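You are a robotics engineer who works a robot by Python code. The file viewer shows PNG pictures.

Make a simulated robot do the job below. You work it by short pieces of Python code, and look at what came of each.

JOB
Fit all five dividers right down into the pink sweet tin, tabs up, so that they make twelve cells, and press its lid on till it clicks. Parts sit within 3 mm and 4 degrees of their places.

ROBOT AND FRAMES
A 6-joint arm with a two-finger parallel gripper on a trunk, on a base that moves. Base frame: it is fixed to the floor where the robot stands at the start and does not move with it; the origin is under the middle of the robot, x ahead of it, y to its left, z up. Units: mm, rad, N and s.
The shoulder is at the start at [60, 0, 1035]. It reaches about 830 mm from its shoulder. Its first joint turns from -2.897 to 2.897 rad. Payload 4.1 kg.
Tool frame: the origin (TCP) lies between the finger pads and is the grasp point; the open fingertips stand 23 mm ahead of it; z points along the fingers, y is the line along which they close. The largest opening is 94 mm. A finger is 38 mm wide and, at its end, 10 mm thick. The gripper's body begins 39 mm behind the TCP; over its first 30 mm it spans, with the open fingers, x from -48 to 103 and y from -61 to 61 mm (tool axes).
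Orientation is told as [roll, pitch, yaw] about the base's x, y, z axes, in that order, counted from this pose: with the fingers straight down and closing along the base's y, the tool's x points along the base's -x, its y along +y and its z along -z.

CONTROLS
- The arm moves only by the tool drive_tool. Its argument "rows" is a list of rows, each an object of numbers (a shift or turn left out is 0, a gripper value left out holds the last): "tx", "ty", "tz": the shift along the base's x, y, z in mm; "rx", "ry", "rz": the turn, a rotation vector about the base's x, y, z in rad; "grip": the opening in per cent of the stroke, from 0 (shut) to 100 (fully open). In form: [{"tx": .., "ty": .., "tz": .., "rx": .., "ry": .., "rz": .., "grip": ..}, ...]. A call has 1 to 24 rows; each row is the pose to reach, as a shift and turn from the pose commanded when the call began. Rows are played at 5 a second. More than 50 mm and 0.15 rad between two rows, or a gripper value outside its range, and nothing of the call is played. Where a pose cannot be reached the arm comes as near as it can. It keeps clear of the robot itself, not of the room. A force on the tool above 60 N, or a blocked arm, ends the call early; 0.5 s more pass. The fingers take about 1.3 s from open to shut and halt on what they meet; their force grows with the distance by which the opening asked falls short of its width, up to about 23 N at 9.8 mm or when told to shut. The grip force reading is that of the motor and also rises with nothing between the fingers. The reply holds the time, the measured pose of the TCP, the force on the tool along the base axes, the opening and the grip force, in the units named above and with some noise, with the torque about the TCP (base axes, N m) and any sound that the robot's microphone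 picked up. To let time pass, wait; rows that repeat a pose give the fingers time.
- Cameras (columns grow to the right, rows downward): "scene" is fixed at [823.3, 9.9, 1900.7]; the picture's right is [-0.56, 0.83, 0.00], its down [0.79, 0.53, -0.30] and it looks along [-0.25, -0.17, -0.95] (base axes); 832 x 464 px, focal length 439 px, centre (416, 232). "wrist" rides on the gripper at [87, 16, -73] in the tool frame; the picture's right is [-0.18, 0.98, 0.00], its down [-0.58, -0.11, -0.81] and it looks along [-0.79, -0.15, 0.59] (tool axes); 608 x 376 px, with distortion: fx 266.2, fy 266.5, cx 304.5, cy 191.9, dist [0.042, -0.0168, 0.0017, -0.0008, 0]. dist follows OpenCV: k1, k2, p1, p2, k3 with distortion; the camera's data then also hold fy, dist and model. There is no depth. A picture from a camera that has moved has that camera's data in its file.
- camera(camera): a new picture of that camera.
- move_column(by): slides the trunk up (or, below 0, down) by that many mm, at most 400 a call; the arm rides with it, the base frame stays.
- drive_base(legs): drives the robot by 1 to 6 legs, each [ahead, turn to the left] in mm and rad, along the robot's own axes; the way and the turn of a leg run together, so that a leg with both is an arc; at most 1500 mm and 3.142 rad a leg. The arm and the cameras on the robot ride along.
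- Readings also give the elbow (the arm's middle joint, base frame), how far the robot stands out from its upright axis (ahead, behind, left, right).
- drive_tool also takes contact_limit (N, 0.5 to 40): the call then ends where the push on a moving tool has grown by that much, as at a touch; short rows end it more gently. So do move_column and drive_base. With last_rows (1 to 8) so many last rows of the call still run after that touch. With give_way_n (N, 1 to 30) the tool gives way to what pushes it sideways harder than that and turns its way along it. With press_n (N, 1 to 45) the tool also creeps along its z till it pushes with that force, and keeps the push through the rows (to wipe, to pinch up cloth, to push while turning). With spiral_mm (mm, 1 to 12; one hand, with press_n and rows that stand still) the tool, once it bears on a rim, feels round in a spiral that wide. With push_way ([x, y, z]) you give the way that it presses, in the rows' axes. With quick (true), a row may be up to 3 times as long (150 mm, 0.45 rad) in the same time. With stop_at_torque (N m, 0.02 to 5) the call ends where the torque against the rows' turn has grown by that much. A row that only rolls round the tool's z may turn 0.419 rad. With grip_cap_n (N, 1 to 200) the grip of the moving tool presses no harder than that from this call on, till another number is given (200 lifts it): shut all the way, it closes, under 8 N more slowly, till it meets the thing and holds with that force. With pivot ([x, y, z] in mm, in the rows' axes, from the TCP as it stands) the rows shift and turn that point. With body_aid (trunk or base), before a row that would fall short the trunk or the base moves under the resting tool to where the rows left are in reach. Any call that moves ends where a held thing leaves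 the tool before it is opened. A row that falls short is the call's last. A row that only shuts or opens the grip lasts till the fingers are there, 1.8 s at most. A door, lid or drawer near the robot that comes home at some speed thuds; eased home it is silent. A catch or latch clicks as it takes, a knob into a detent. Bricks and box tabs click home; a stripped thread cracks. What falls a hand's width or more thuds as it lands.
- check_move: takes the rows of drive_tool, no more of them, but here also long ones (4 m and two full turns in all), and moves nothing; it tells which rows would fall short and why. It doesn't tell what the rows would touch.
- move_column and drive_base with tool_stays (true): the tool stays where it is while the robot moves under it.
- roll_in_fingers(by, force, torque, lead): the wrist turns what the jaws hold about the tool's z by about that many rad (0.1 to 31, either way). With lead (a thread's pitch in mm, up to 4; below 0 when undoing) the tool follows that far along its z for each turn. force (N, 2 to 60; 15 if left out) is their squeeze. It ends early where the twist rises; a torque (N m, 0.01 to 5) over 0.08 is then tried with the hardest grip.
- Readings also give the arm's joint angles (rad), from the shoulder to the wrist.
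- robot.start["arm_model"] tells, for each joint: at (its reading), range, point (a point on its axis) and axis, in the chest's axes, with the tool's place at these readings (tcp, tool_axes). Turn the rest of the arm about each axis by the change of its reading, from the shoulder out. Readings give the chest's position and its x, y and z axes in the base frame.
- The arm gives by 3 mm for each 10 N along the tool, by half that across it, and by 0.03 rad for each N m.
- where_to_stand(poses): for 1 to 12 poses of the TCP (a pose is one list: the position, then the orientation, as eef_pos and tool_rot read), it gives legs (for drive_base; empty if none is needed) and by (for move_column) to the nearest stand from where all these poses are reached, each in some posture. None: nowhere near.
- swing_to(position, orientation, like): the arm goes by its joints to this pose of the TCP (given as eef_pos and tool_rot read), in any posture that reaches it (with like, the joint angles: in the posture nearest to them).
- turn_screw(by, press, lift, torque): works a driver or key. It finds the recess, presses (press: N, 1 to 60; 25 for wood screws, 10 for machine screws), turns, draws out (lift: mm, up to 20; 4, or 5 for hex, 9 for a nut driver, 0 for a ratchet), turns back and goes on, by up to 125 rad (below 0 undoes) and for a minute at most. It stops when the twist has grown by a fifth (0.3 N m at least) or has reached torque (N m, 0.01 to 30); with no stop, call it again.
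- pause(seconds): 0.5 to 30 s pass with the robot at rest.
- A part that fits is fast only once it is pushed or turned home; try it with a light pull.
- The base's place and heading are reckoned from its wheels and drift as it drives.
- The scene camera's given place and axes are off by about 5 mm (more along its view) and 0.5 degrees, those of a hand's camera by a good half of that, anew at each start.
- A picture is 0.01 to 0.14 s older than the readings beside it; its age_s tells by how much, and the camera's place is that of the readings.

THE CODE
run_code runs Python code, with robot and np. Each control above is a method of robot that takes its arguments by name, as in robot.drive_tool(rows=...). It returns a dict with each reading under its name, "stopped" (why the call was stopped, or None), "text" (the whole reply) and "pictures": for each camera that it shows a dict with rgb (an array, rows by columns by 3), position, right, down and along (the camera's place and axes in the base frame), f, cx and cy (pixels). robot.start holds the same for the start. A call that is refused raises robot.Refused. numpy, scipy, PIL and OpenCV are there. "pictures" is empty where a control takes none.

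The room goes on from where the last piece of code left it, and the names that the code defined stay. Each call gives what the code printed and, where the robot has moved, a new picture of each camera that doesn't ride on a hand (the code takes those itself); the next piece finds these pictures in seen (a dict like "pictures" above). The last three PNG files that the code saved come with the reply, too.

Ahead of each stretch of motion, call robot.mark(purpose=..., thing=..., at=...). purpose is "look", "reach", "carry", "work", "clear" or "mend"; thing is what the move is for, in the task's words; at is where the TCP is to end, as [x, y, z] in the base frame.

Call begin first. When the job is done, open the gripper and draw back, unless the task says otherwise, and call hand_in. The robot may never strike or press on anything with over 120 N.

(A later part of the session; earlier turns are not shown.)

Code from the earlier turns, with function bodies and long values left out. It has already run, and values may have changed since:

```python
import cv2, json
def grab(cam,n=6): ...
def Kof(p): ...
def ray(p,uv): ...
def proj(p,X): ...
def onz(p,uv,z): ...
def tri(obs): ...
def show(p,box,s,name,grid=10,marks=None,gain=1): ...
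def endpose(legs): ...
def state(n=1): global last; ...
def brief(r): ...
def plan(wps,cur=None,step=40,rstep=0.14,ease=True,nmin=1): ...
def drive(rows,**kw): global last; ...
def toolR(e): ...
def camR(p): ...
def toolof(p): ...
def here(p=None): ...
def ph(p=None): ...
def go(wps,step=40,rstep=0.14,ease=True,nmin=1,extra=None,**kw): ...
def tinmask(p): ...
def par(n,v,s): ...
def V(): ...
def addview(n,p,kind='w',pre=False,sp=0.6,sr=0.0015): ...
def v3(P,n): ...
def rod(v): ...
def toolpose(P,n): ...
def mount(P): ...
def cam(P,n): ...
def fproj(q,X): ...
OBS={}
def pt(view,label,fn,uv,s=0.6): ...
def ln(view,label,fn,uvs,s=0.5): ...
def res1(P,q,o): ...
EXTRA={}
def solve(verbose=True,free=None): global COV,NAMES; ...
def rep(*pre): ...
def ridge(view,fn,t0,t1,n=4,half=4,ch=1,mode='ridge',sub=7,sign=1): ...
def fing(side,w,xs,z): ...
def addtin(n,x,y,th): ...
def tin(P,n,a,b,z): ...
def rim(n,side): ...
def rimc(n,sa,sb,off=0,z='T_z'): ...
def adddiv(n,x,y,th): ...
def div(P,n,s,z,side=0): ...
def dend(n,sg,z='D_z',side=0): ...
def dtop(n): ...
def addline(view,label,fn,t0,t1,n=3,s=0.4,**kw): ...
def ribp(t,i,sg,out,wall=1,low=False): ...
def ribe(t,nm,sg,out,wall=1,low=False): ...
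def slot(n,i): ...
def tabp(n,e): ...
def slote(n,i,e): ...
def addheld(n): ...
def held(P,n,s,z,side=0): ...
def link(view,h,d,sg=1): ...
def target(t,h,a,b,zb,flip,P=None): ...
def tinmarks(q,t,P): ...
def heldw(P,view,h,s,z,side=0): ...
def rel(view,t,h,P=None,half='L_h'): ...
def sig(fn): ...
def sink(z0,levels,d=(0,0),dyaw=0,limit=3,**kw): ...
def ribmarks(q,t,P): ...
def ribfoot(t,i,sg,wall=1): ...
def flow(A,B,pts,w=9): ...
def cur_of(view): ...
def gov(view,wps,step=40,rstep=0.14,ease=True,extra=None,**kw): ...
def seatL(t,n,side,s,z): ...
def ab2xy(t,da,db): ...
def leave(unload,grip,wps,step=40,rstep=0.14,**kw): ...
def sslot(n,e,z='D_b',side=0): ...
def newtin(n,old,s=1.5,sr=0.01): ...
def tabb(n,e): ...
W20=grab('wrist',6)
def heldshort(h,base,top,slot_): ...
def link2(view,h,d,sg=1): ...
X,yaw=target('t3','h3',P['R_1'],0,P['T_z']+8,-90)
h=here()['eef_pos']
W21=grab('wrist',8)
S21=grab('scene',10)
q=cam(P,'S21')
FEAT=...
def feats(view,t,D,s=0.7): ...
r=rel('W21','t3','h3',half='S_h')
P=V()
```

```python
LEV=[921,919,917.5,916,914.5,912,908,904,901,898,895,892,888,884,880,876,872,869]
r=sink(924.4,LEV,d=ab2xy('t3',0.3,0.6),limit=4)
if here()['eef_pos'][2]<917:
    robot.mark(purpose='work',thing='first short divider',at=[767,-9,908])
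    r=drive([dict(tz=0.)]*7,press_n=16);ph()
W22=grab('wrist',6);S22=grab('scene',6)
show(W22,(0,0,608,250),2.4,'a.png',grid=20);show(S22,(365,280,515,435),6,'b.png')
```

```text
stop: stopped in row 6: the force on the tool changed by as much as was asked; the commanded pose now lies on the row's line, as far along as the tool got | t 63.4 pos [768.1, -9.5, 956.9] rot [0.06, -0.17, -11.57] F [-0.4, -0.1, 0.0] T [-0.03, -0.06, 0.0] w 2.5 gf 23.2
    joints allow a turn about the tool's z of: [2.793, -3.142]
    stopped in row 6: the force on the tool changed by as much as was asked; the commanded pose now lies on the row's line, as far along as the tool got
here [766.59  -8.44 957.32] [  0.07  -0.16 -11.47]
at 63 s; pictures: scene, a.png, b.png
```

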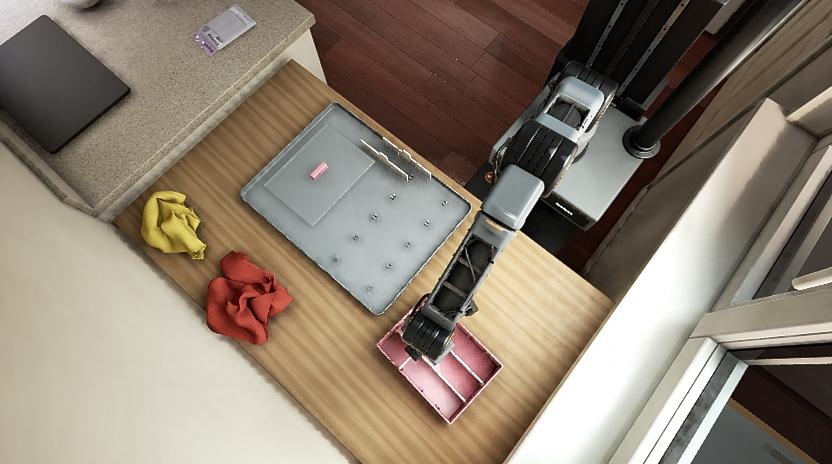

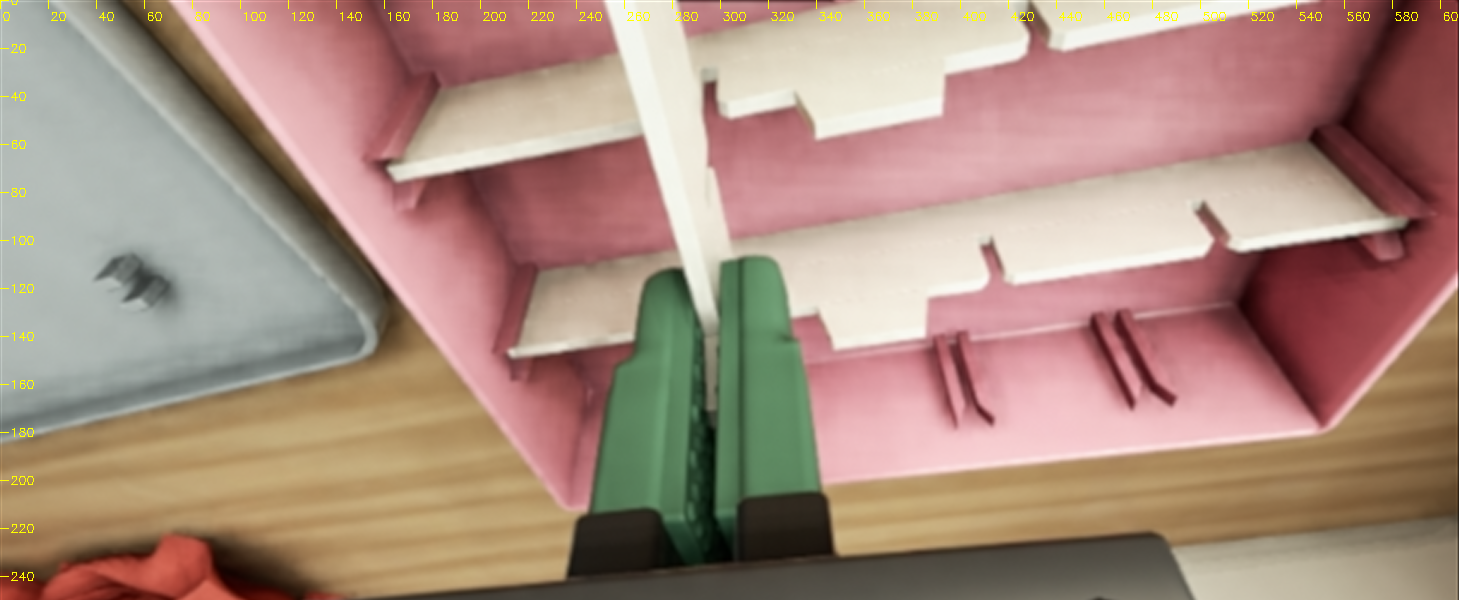

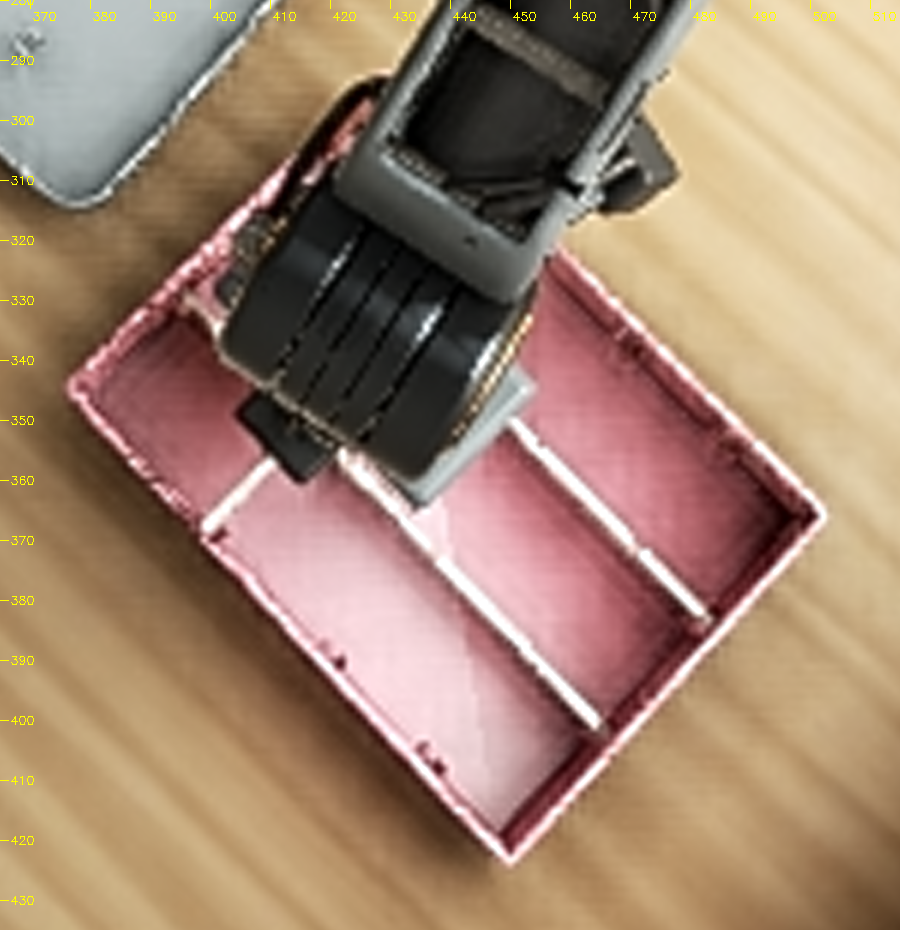

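```python
def track(v0,v1,t,keys,w=7):
    P=V();q0=cam(P,v0);q1=cam(P,v1);out={}
    a=np.clip(q0['rgb'][...,1],0,255).astype(np.uint8);b=np.clip(q1['rgb'][...,1],0,255).astype(np.uint8)
    for k in keys:
        o=OBS[(v0,k)];X=FEAT[k](t)(P);g=fproj(q1,X)[0]+o['uv']-fproj(q0,X)[0]
        if not(8<g[0]<600 and 8<g[1]<230): continue
        p1,st,e=cv2.calcOpticalFlowPyrLK(a,b,np.float32(o['uv']).reshape(1,1,2),np.float32(g).reshape(1,1,2),winSize=(2*w+1,2*w+1),maxLevel=0,flags=cv2.OPTFLOW_USE_INITIAL_FLOW)
        if st[0,0] and np.linalg.norm(p1[0,0]-g)<5: out[k]=tuple(p1[0,0].astype(float))
    return out
addview('W22',W22,sp=1.2);addview('S22',S22,'s')
D=track('W21','W22','t3',[k for (v,k) in OBS if v=='W21' and k in FEAT],w=5);print({k:np.round(v,1).tolist() for k,v in D.items()})
feats('W22','t3',D);solve(False)
addline('W22','far',rim('t3','far'),0.45,0.97,n=4,half=2.5);addline('W22','lo',rim('t3','lo'),0.25,0.95,n=4,half=2.5);addline('W22','hi',rim('t3','hi'),0.72,0.96,n=3,half=2.5)
solve();r=rel('W22','t3','h3',half='S_h');print(r,sig(lambda P:rel('W22','t3','h3',P,half='S_h')[1]))
print(flow(W20,W22,[(296.5,139.2),(297.8,170.8),(296,70)],w=4))
P=V();q=cam(P,'S22');S22=grab('scene',12);q['rgb']=S22['rgb']
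show(q,(388,348,420,380),28,'c.png',marks=[fproj(q,heldw(P,'W22','h3',e*P['S_h'],P['D_z'])) for e in (-1,1)]+tinmarks(q,'t3',P),gain=0.9)
```

```text
{'n_e0': [162.8, 72.4], 'n_t0': [339.5, 55.6], 'n_t1': [393.0, 44.7], 'f_e0': [211.3, 147.7], 'f_t0': [346.6, 143.9], 'f_t1': [385.1, 138.4], 'f_e1': [586.7, 92.4], 'r3mw': [471.6, 170.9], 'r3po': [490.4, 165.1], 'r3pw': [488.1, 169.6], 'r2mw': [398.2, 177.2], 'r2po': [414.2, 173.7], 'r2pw': [413.5, 177.7], 'fl_hi': [513.7, 126.4]}
chi2 257.6 dof 685
chi2 261.6 dof 696
   W0 S11b [-0.48 -1.84]
   W5 t1hi0.05 [ 0.1  -0.88  0.13]
   W5 e3 [-1.48 -0.55]
   W10 r0 [1.37 0.02]
   W10 r1 [ 2.43 -0.58]
   W10 near [-0.37 -0.51 -0.75]
   W10 far [-0.83 -0.59 -0.53 -0.35]
   W16 fl [ 0.79 -1.52]
   W16 qe [-0.4   1.96]
   W21 fl_hi [ 1.44 -0.12]
   W22 r2mw [0.06 2.3 ]
   W22 fl_hi [ 1.31 -0.1 ]
[[-39.83 -79.61 915.05]
 [-40.01   0.02 915.29]
 [-40.19  79.66 915.53]] [0.25 0.65 1.21]
[[295.62 137.21]
 [298.85 170.81]
 [569.85 208.79]]
at 63 s; pictures: c.png
```

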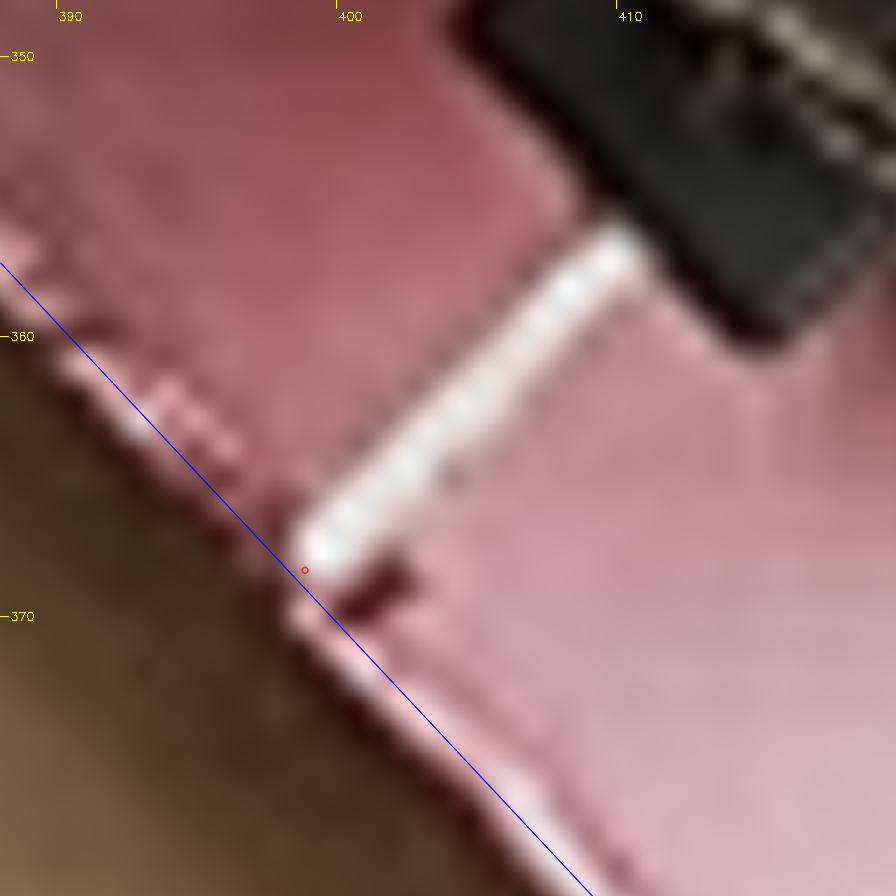

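```python
robot.mark(purpose='mend',thing='first short divider',at=[767,-9,956])
r=drive([dict(tz=-1.0)]*3);ph()
```

```text
stop: None | t 64.1 pos [767.1, -9.1, 956.5] rot [0.06, -0.23, -11.69] F [2.8, 0.9, 0.5] T [0.02, -0.03, -0.03] w 2.5 gf 23.1
    mean force: [2.27, 0.26, 0.31]
    joints allow a turn about the tool's z of: [2.793, -3.142]
here [767.63  -9.51 957.36] [  0.08  -0.25 -11.44]
at 64 s; pictures: scene
```

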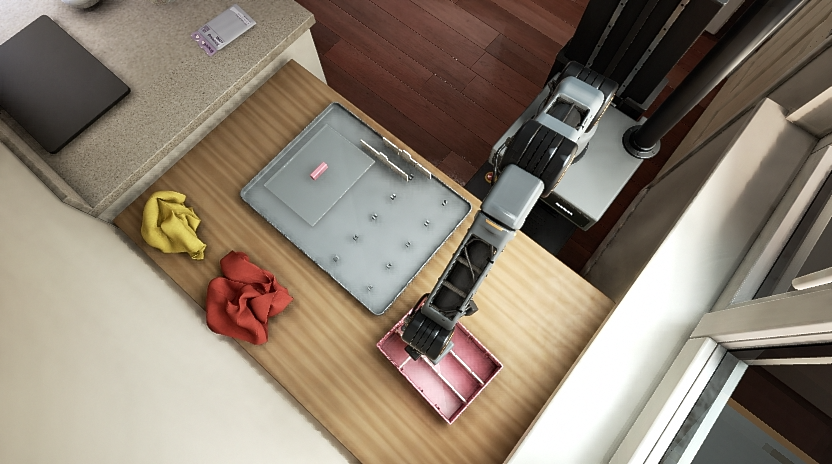

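```python
robot.mark(purpose='carry',thing='first short divider',at=[767,-9,908])
LEV=[914.8,914,912.5,910,907,904,901,898,895,892,888,884,880,876,872,869]
r=sink(914.8,LEV,d=ab2xy('t3',0.0,0.7),limit=5)
if here()['eef_pos'][2]<917:
    robot.mark(purpose='work',thing='first short divider',at=[767,-9,908])
    r=drive([dict(tz=0.)]*7,press_n=16);ph()
W23=grab('wrist',6);S23=grab('scene',6)
show(W23,(0,0,608,250),2.4,'a.png',grid=20);show(S23,(365,280,515,435),6,'b.png')
```

```text
stop: None | t 67.8 pos [767.2, -9.5, 911.8] rot [0.06, -0.23, -11.57] F [0.3, 1.6, 0.9] T [0.05, 0.01, 0.02] w 2.5 gf 22.5
    joints allow a turn about the tool's z of: [2.793, -3.142]
here [766.42  -9.26 912.22] [  0.13  -0.17 -11.47]
stop: None | t 69.3 pos [768.0, -9.1, 907.6] rot [0.06, -0.17, -11.57] F [-2.1, -0.5, 14.7] T [0.03, 0.18, 0.06] w 2.5 gf 22.8
    mean force: [-2.53, 1.5, 12.48]
    joints allow a turn about the tool's z of: [2.793, -3.142]
here [767.48  -8.26 908.56] [  0.13  -0.06 -11.48]
at 69 s; pictures: scene, a.png, b.png
```

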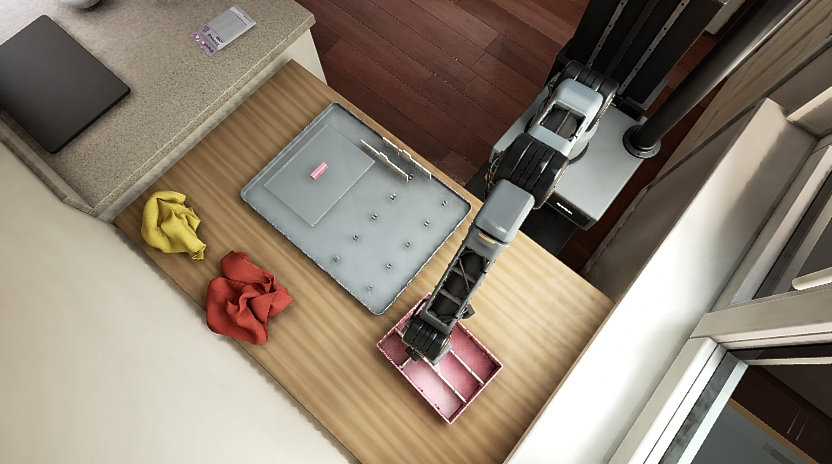

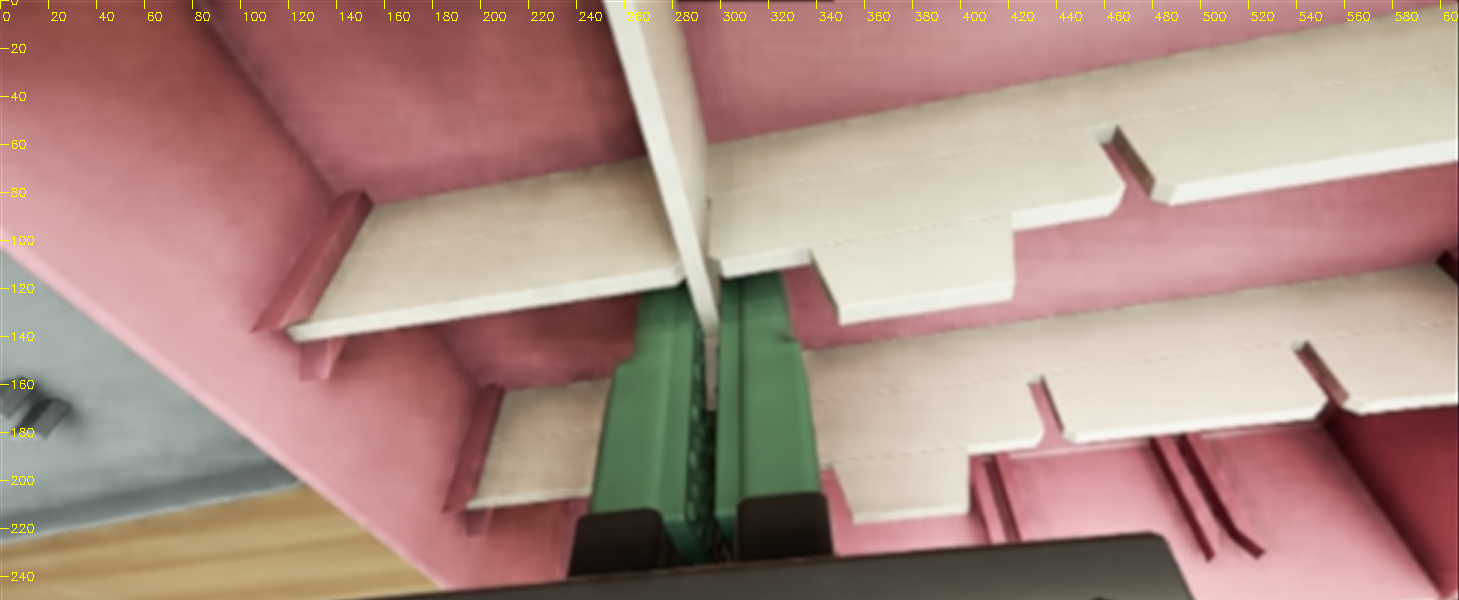

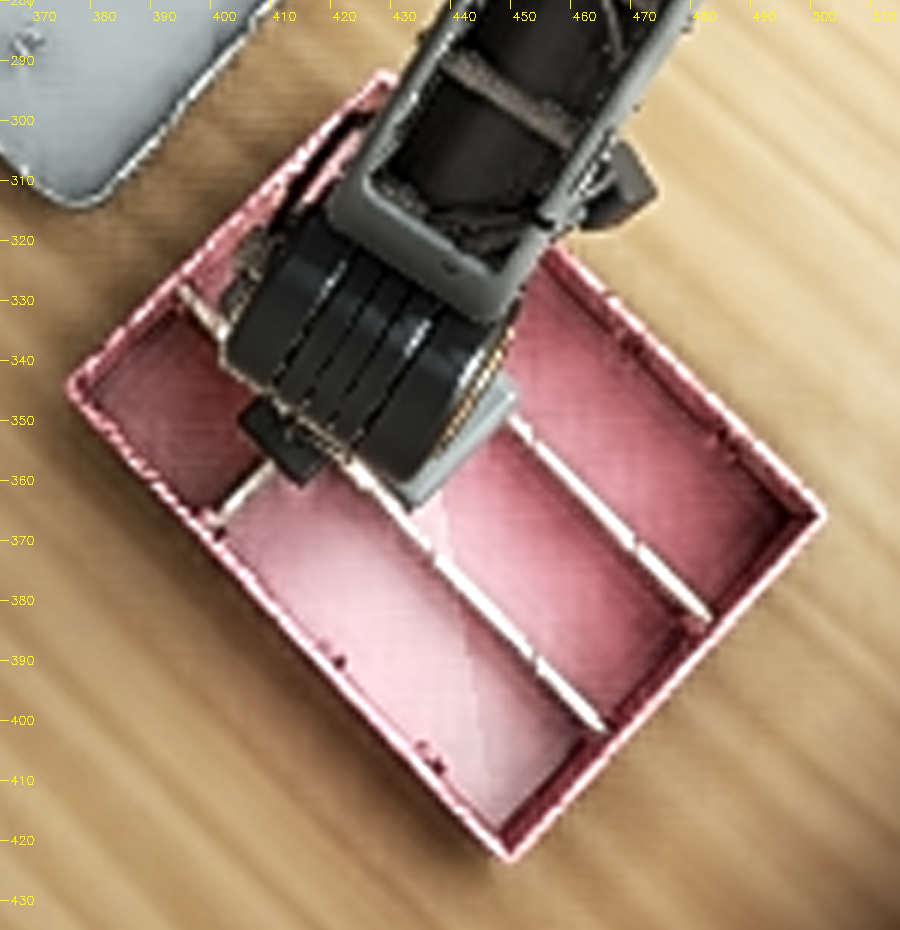

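```python
robot.mark(purpose='clear',thing='first short divider',at=[767,-9,958])
h=here()['eef_pos']
leave(7,15,[([h[0],h[1],958],-11.5,15)],step=22)
P=V()
robot.mark(purpose='reach',thing='second short divider',at=[float(P['S2_x']),float(P['S2_y']),908])
go([([745,-30,970],-17,20),([462,-335,962],-93,20),([P['S2_x'],P['S2_y'],946],np.degrees(P['S2_th'])-180,20)])
W24=grab('wrist',6);S24=grab('scene',8);addview('W24',W24,sp=1.0);addview('S24',S24,'s');P=V();q=cam(P,'W24')
mk=[fproj(q,f(P)) for f in (tabp('S2',1),tabp('S2',-1),tabb('S2',1),dend('S2',-1),tabp('S1',-1),dend('S1',-1))]
show(W24,(170,0,400,250),4.5,'a.png',marks=mk);show(S24,(365,280,515,435),7,'b.png');print(np.array(mk).reshape(-1,2));show(W24,(300,0,608,250),4.5,'c.png',grid=20,gain=1.2)
```

```text
stop: None | t 71.3 pos [767.5, -9.3, 958.1] rot [0.06, -0.17, -11.57] F [-0.1, 0.3, 0.0] T [-0.03, 0.01, -0.01] w 14.3 gf 0.0
    joints allow a turn about the tool's z of: [2.793, -3.142]
here [767.82 -11.33 958.08] [  0.17  -0.02 -11.51]
stop: None | t 74.5 pos [445.8, -347.1, 943.7] rot [0.06, -0.17, -96.09] F [-1.3, -0.4, 0.7] T [-0.01, -0.04, 0.0] w 18.4 gf 0.0
    joints allow a turn about the tool's z of: [2.094, -3.665]
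here [ 447.35 -347.87  943.6 ] [  0.06  -0.21 -96.13]
[[302.76 112.08]
 [310.75 146.38]
 [301.73  88.45]
 [325.45 197.24]
 [198.53  91.48]
 [255.32 169.68]]
at 74 s; pictures: scene, a.png, b.png, c.png
```

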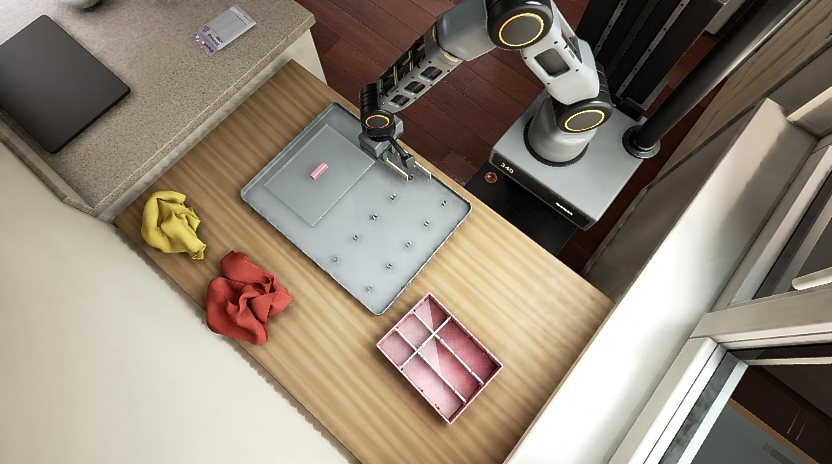

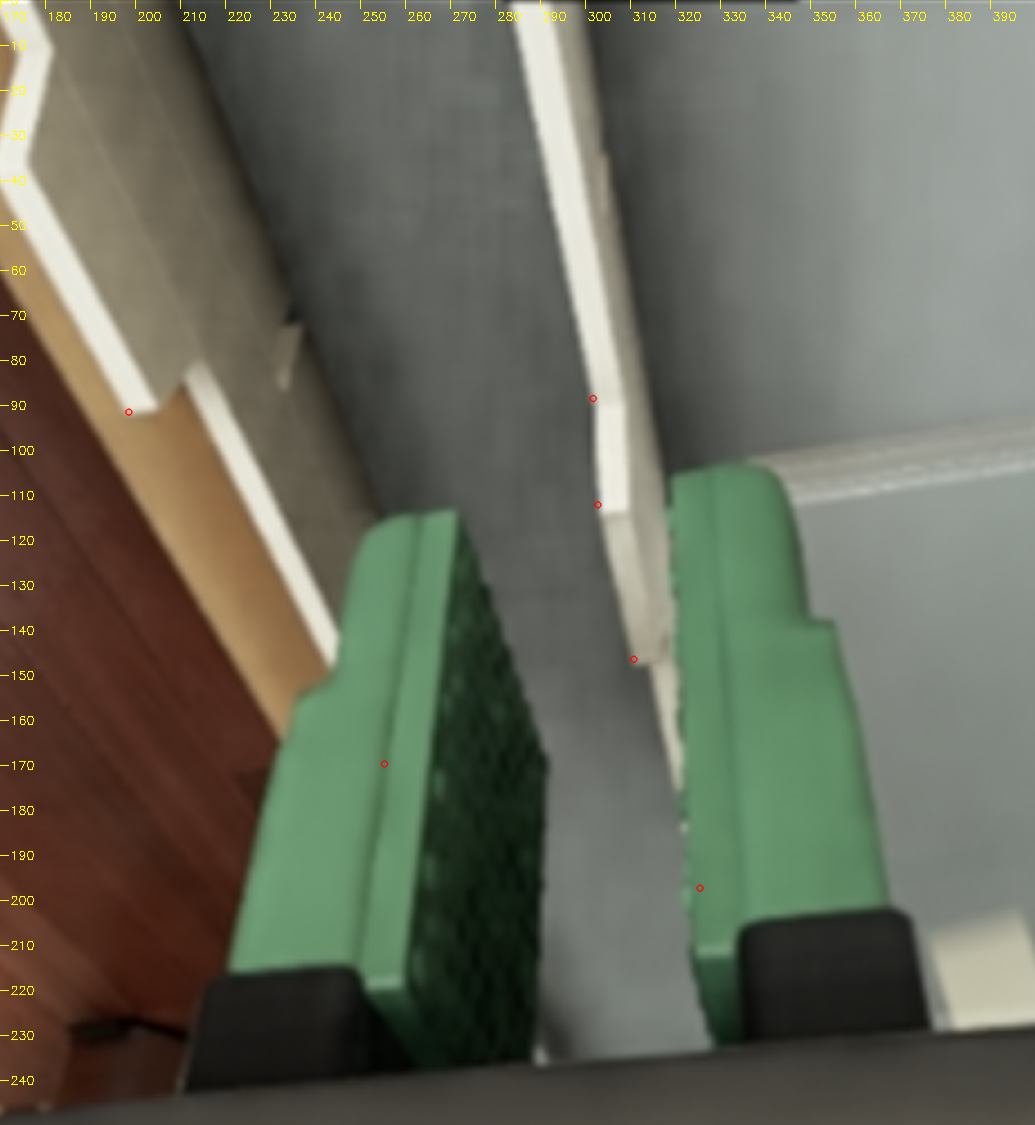

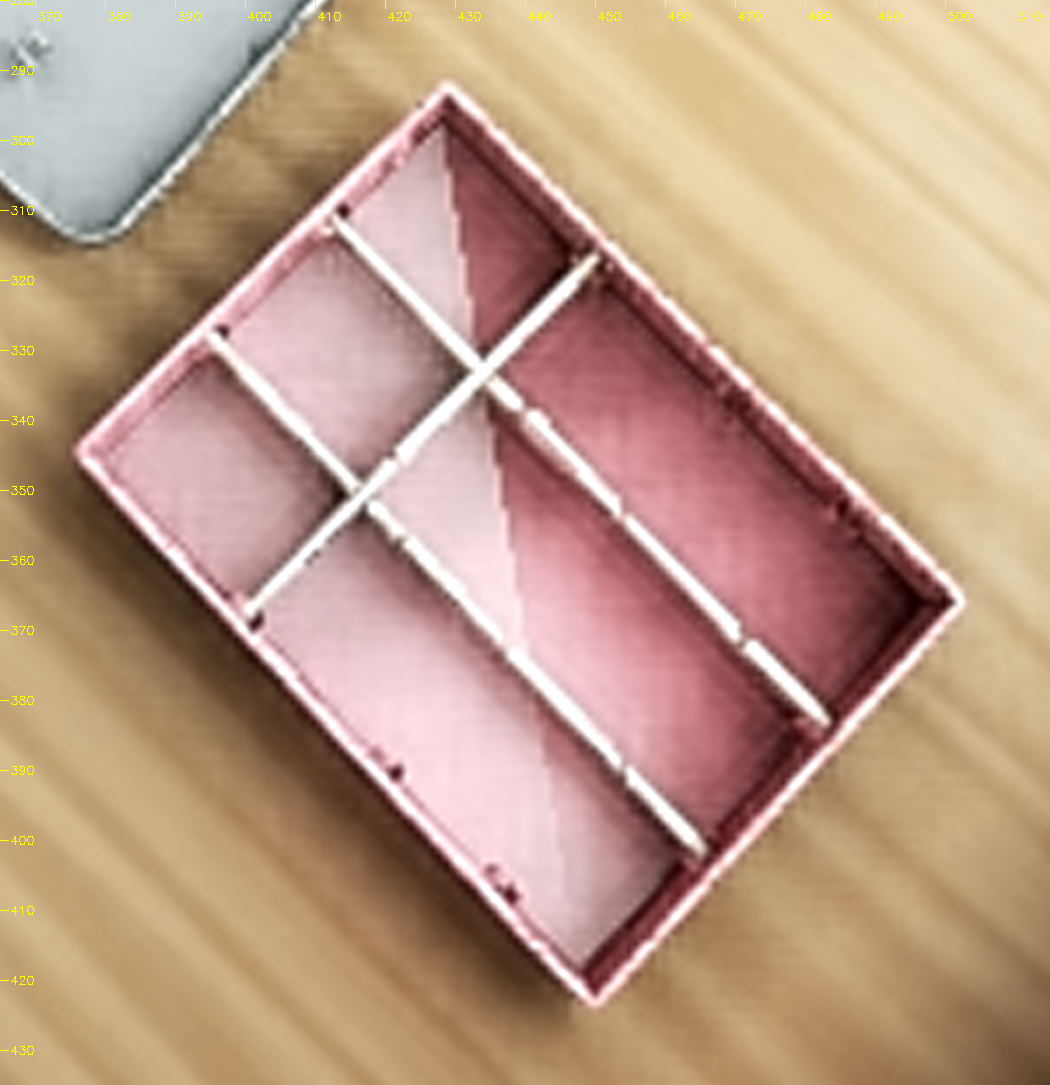

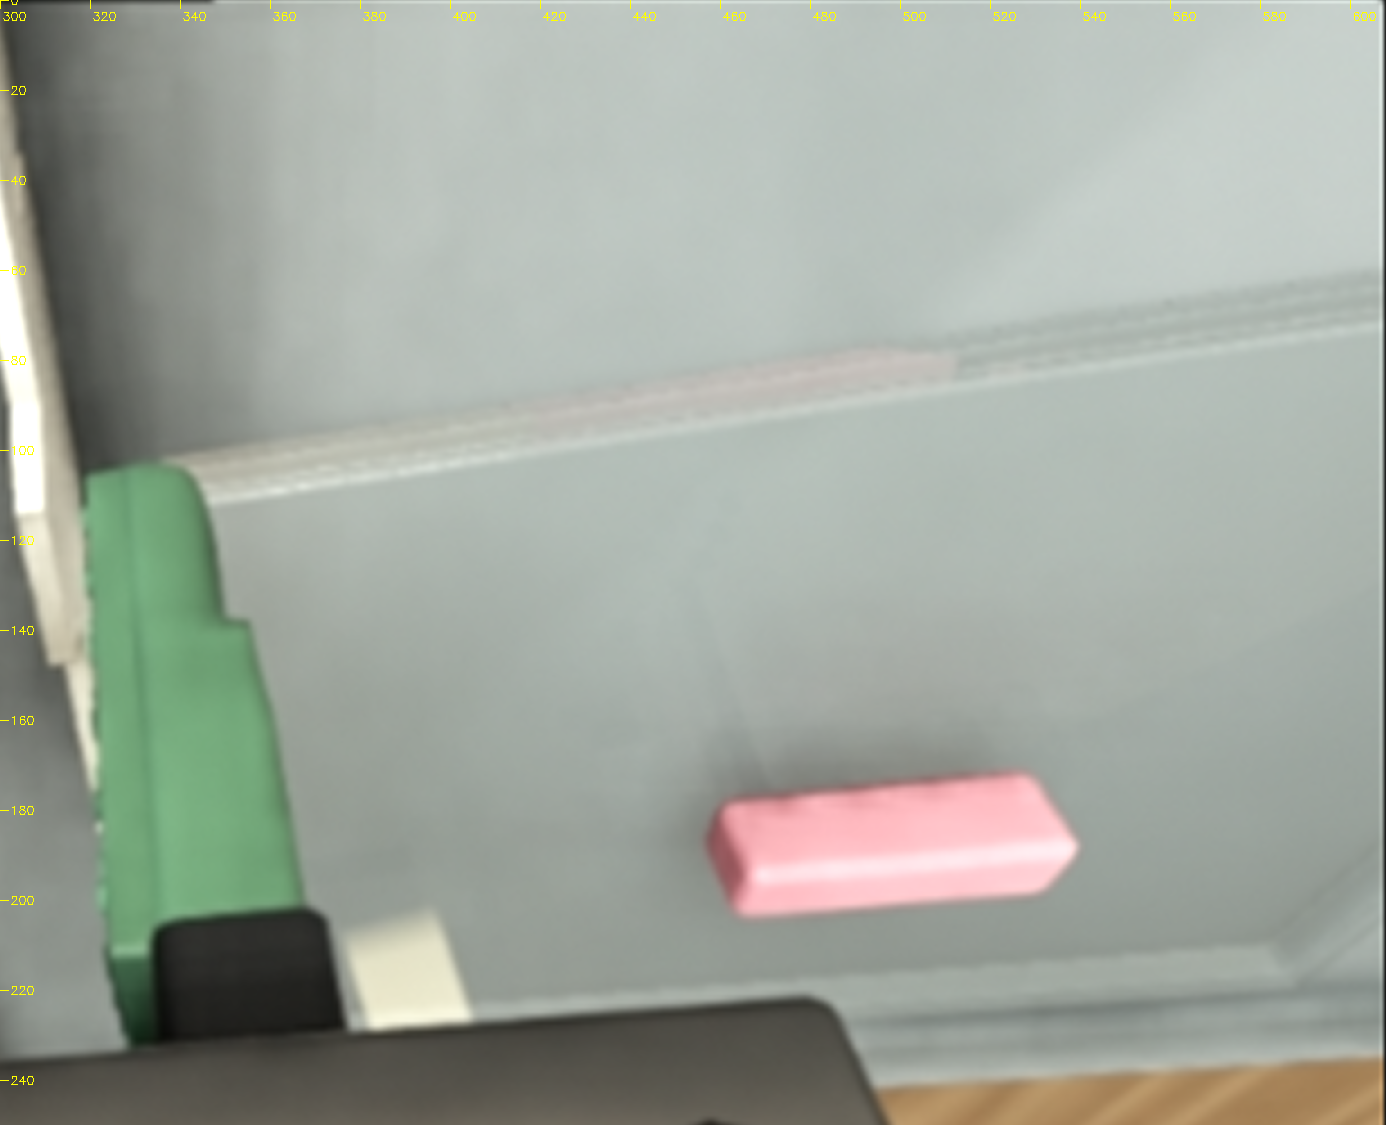

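```python
for l,fn,uv in (('a',tabp('S2',1),(306.3,113.7)),('b',tabp('S2',-1),(313.3,147.6)),('c',tabb('S2',1),(305,89.5)),('d',tabp('S1',-1),(201.7,91.7)),('e',tabp('S1',1),(173,37.5)),('f',tabb('S1',1),(177.5,10.5))): pt('W24',l,fn,uv,0.7)
addline('W24','top',dtop('S2'),0.62,0.78,n=2,half=5,s=0.7) if False else None
newtin('t4','t3')
for side in ('lo','far','near','hi'): addline('S24',side,rim('t4',side),0.06,0.94,n=4,half=2.5,s=0.4)
solve(False);rep('S2_','S1_','W24','t4');P=V();print(cur_of('W24'))
gov('W24',[([P['S2_x']-0.7,P['S2_y']+0.6,908.8],np.degrees(P['S2_th'])-180,20)],step=15,contact_limit=5)
W25=grab('wrist',6);addview('W25',W25,sp=1.0);P=V();q=cam(P,'W25')
mk=[fproj(q,f(P)) for f in (tabp('S2',1),tabp('S2',-1),tabb('S2',1),lambda P:div(P,'S2',P['R_b']-P['K_w'],P['D_b'],1),tabp('S1',-1))]
show(W25,(160,40,350,240),5.5,'a.png',marks=mk);print(np.array(mk).reshape(-1,2))
show(W23,(100,100,440,235),4.2,'b.png')
```

```text
chi2 270.2 dof 724
S2_x 448.87±0.53; S2_y -350.18±0.61; S2_th 83.78±0.30; S2_ln -0.01±0.23
S1_x 411.78±0.55; S1_y -304.86±0.57; S1_th 83.63±0.28; S1_ln 0.00±0.23
W24_tx -1.12±0.55; W24_rx 0.01±0.09; W24_ty 0.55±0.65; W24_ry 0.01±0.09; W24_tz -0.12±0.62; W24_rz 0.03±0.08
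t4_x 775.99±0.48; t4_y 29.79±0.49; t4_th 78.60±0.24
{'eef_pos': array([ 446.22, -347.32,  943.49]), 'tool_rot': array([ 0.  , -0.  , -1.68])}
stop: None | t 76.4 pos [449.6, -350.3, 912.2] rot [-0.23, 0.17, -96.09] F [0.1, -0.6, -0.2] T [0.04, 0.0, -0.01] w 18.4 gf 0.0
    joints allow a turn about the tool's z of: [2.269, -3.665]
here [ 450.85 -351.43  910.98] [ -0.38   0.22 -96.  ]
[[291.88 161.29]
 [302.61 194.33]
 [291.49 130.51]
 [291.97  62.38]
 [163.23 138.44]]
at 76 s; pictures: scene, a.png, b.png
```

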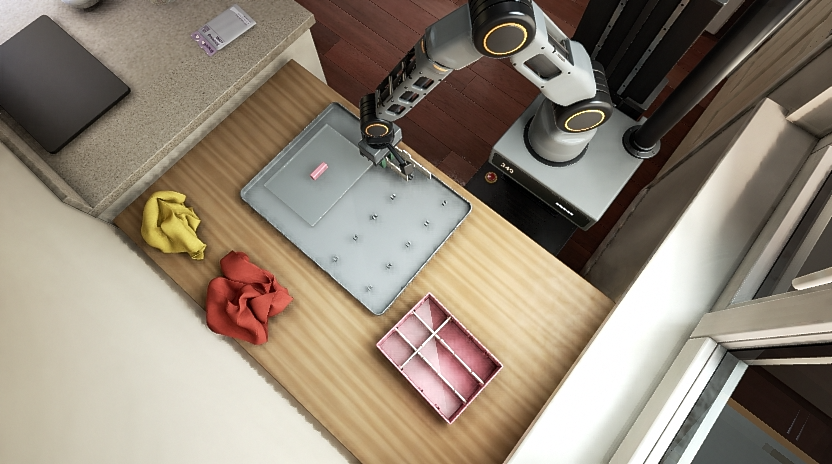

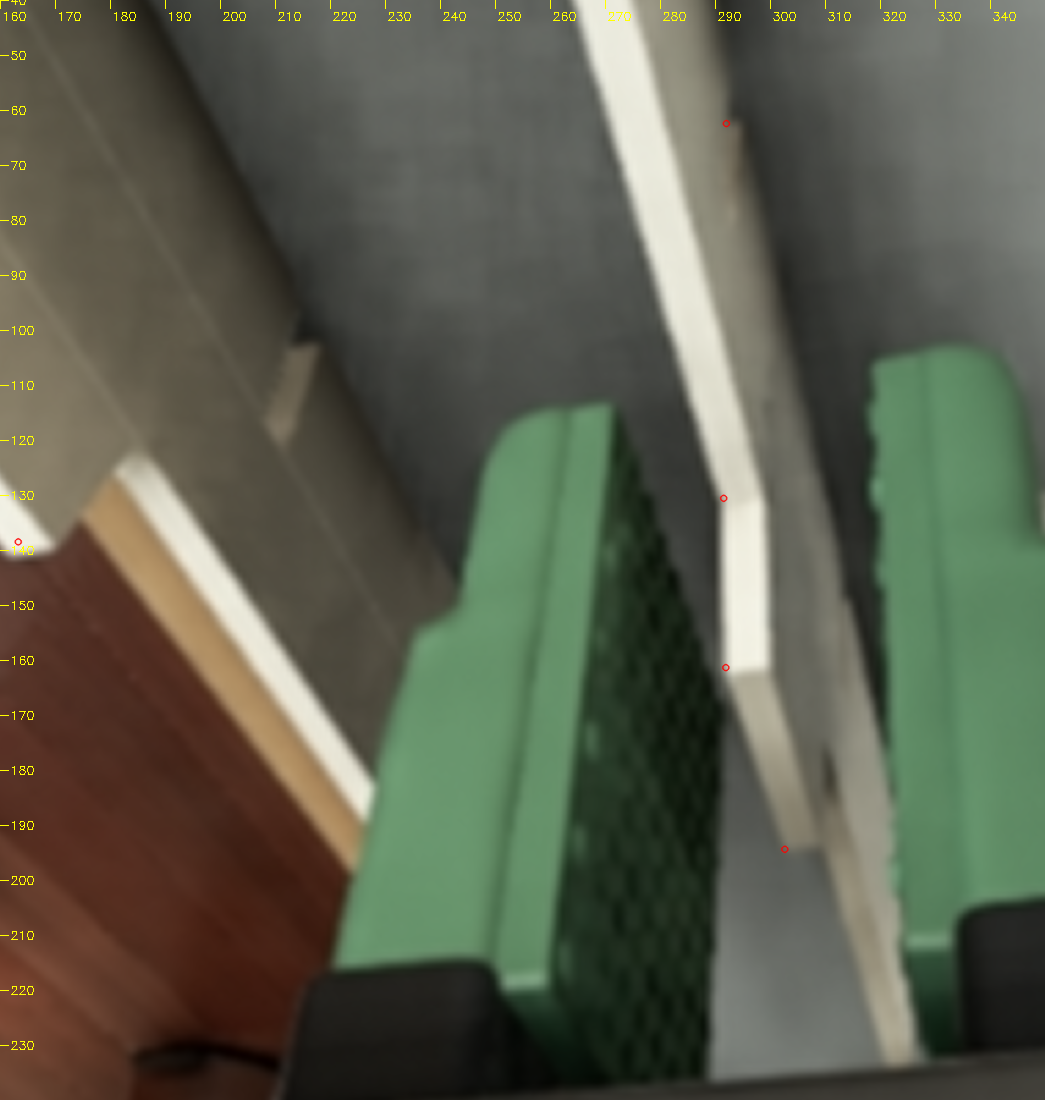

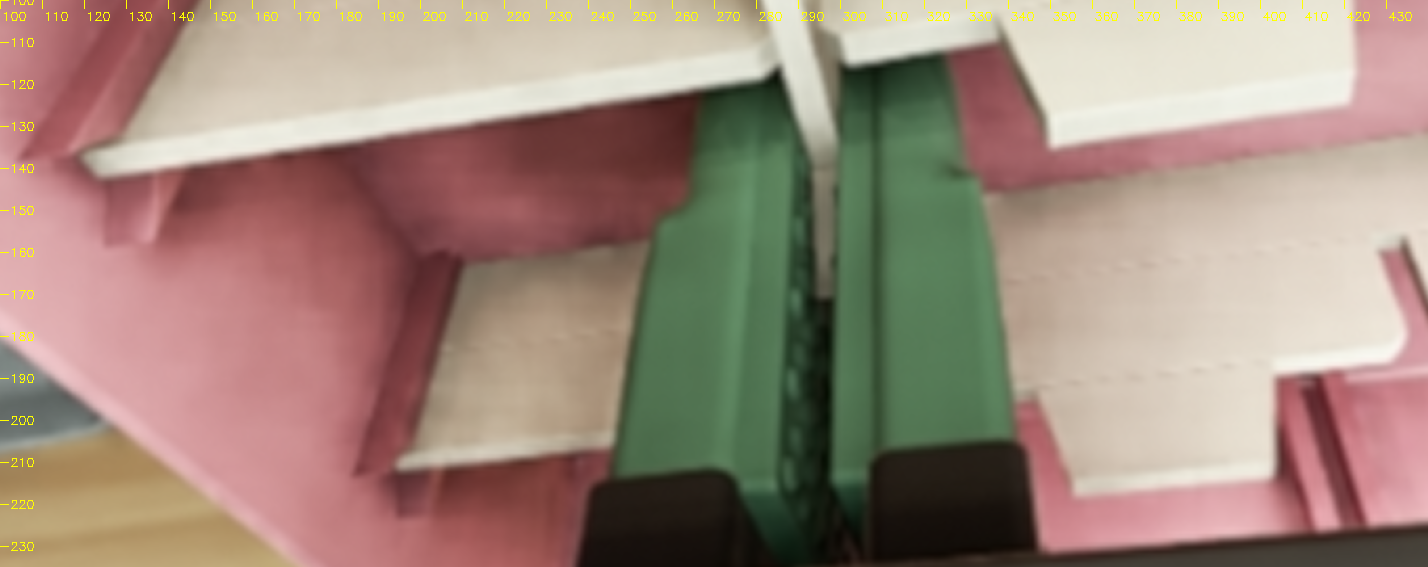

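```python
for l,fn,uv in (('a',tabp('S2',1),(295.7,162)),('b',tabp('S2',-1),(306.2,194.6)),('c',tabb('S2',1),(295,131)),('d',lambda P:div(P,'S2',P['R_b']-P['K_w'],P['D_b'],1),(295,62)),('e',tabp('S1',-1),(165.5,140.7))): pt('W25',l,fn,uv,0.7)
addview('W23',W23,sp=1.2)
feats('W23','t4',dict(n_e0=(121.3,139),n_t0=(349.8,131.5),n_t1=(422,121.5),f_e0=(194.5,210.5),f_t0=(355.7,216),f_t1=(403.4,212)))
solve(False);P=V();print(cur_of('W25'));print(rel('W23','t4','h3',half='S_h'))
gov('W25',[([P['S2_x'],P['S2_y'],908.8],np.degrees(P['S2_th'])-180,20)],ease=False,extra=[dict(grip=0)])
W26=grab('wrist',6);addview('W26',W26,sp=1.0)
show(W26,(240,40,340,200),7,'a.png')
```

```text
chi2 288.0 dof 746
{'eef_pos': array([ 449.74, -351.35,  910.26]), 'tool_rot': array([-0.01,  0.  , -1.68])}
[[-39.52 -79.03 865.51]
 [-39.67   0.55 865.53]
 [-39.82  80.14 865.55]]
stop: None | t 77.2 pos [449.9, -350.4, 909.6] rot [-0.11, -0.29, -96.09] F [-0.4, -0.6, 0.6] T [0.0, -0.02, 0.0] w 2.5 gf 22.8
    joints allow a turn about the tool's z of: [2.269, -3.665]
here [ 449.49 -349.17  909.19] [  0.04  -0.2  -96.08]
at 77 s; pictures: scene, a.png
```

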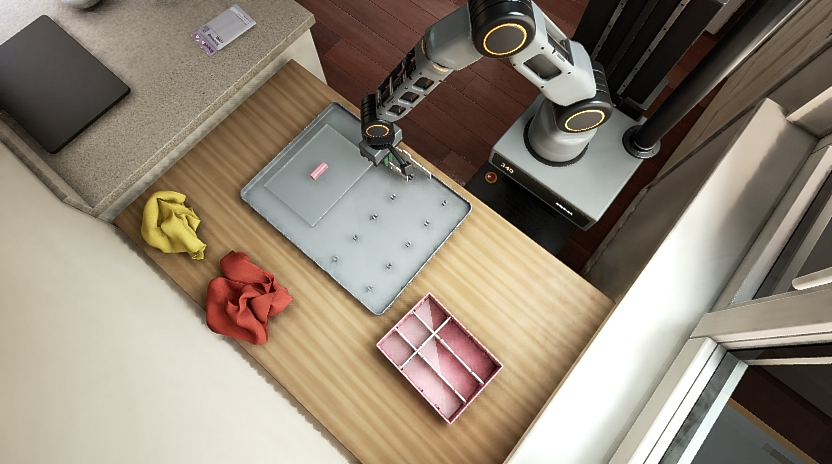

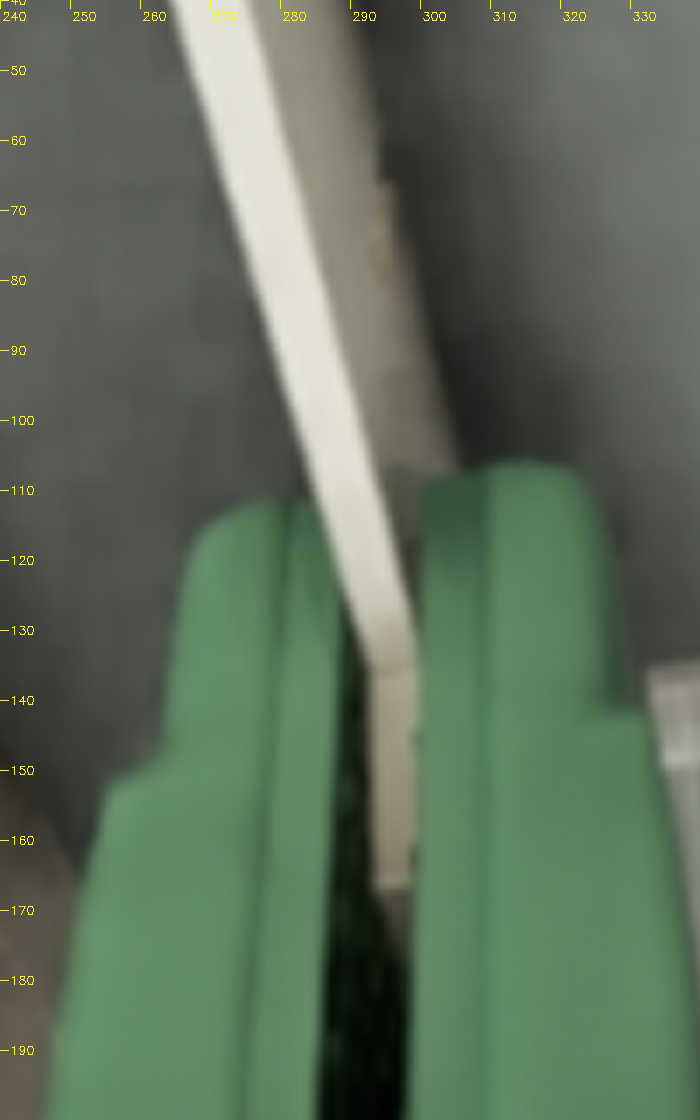

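```python
heldshort('h4',(296.5,135.6),(297.6,167),(295.8,66))
EXTRA['h4']=link2('W26','h4','S2',-1)
solve(False);rep('h3','h4');P=V()
X,yaw=target('t4','h4',P['R_2']+0.2,0.55,P['T_z']+8,-90);print(X,yaw)
robot.mark(purpose='carry',thing='second short divider',at=[float(v) for v in target('t4','h4',P['R_2'],0.5,P['T_fl'],-90)[0]])
h=here()['eef_pos']
go([(h+[0,0,22],-96.1,0),(h+[2,2,58],-95.5,0),([490,-300,987],-85,0),([765,35,983],-16,0),(X,yaw,0)],step=36,rstep=0.13)
W27=grab('wrist',8);S27=grab('scene',10);addview('W27',W27,sp=1.2);addview('S27',S27,'s')
P=V();q=cam(P,'W27')
ks=['n_t0','n_t1','f_e0','f_e1','f_t0','f_t1','n_e1','r3mw','r3po','r3pw','fl_hi'];mk=[fproj(q,FEAT[k]('t4')(P)) for k in ks];print(dict(zip(ks,np.round(mk,1).tolist())))
show(W27,(50,0,330,225),5,'a.png',marks=mk);show(W27,(300,0,580,225),5,'b.png',marks=mk)
```

```text
chi2 289.1 dof 756
h3_s 1.10±0.49; h3_z 10.95±0.72; h3_y -0.05±0.10; h3_tl 0.03±0.17; h3_r 0.01±0.11
h4_s 0.15±0.53; h4_z 11.95±0.78; h4_y -0.02±0.10; h4_tl 0.11±0.17; h4_r 0.01±0.11
[780.79  51.47 967.32] -11.374028497812162
stop: None | t 81.4 pos [780.8, 49.9, 966.3] rot [0.17, -0.17, -11.46] F [0.1, 0.3, -0.5] T [0.02, 0.03, 0.01] w 2.5 gf 22.4
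    joints allow a turn about the tool's z of: [2.618, -3.316]
here [781.6   50.21 966.51] [  0.18  -0.17 -11.53]
{'n_t0': [[209.0, 64.3]], 'n_t1': [[253.5, 55.8]], 'f_e0': [[132.1, 148.1]], 'f_e1': [[459.7, 97.9]], 'f_t0': [[249.3, 145.2]], 'f_t1': [[283.0, 140.4]], 'n_e1': [[494.4, -9.4]], 'r3mw': [[380.9, 170.6]], 'r3po': [[396.0, 164.8]], 'r3pw': [[395.5, 168.9]], 'fl_hi': [[427.6, 128.5]]}
at 81 s; pictures: scene, a.png, b.png
```

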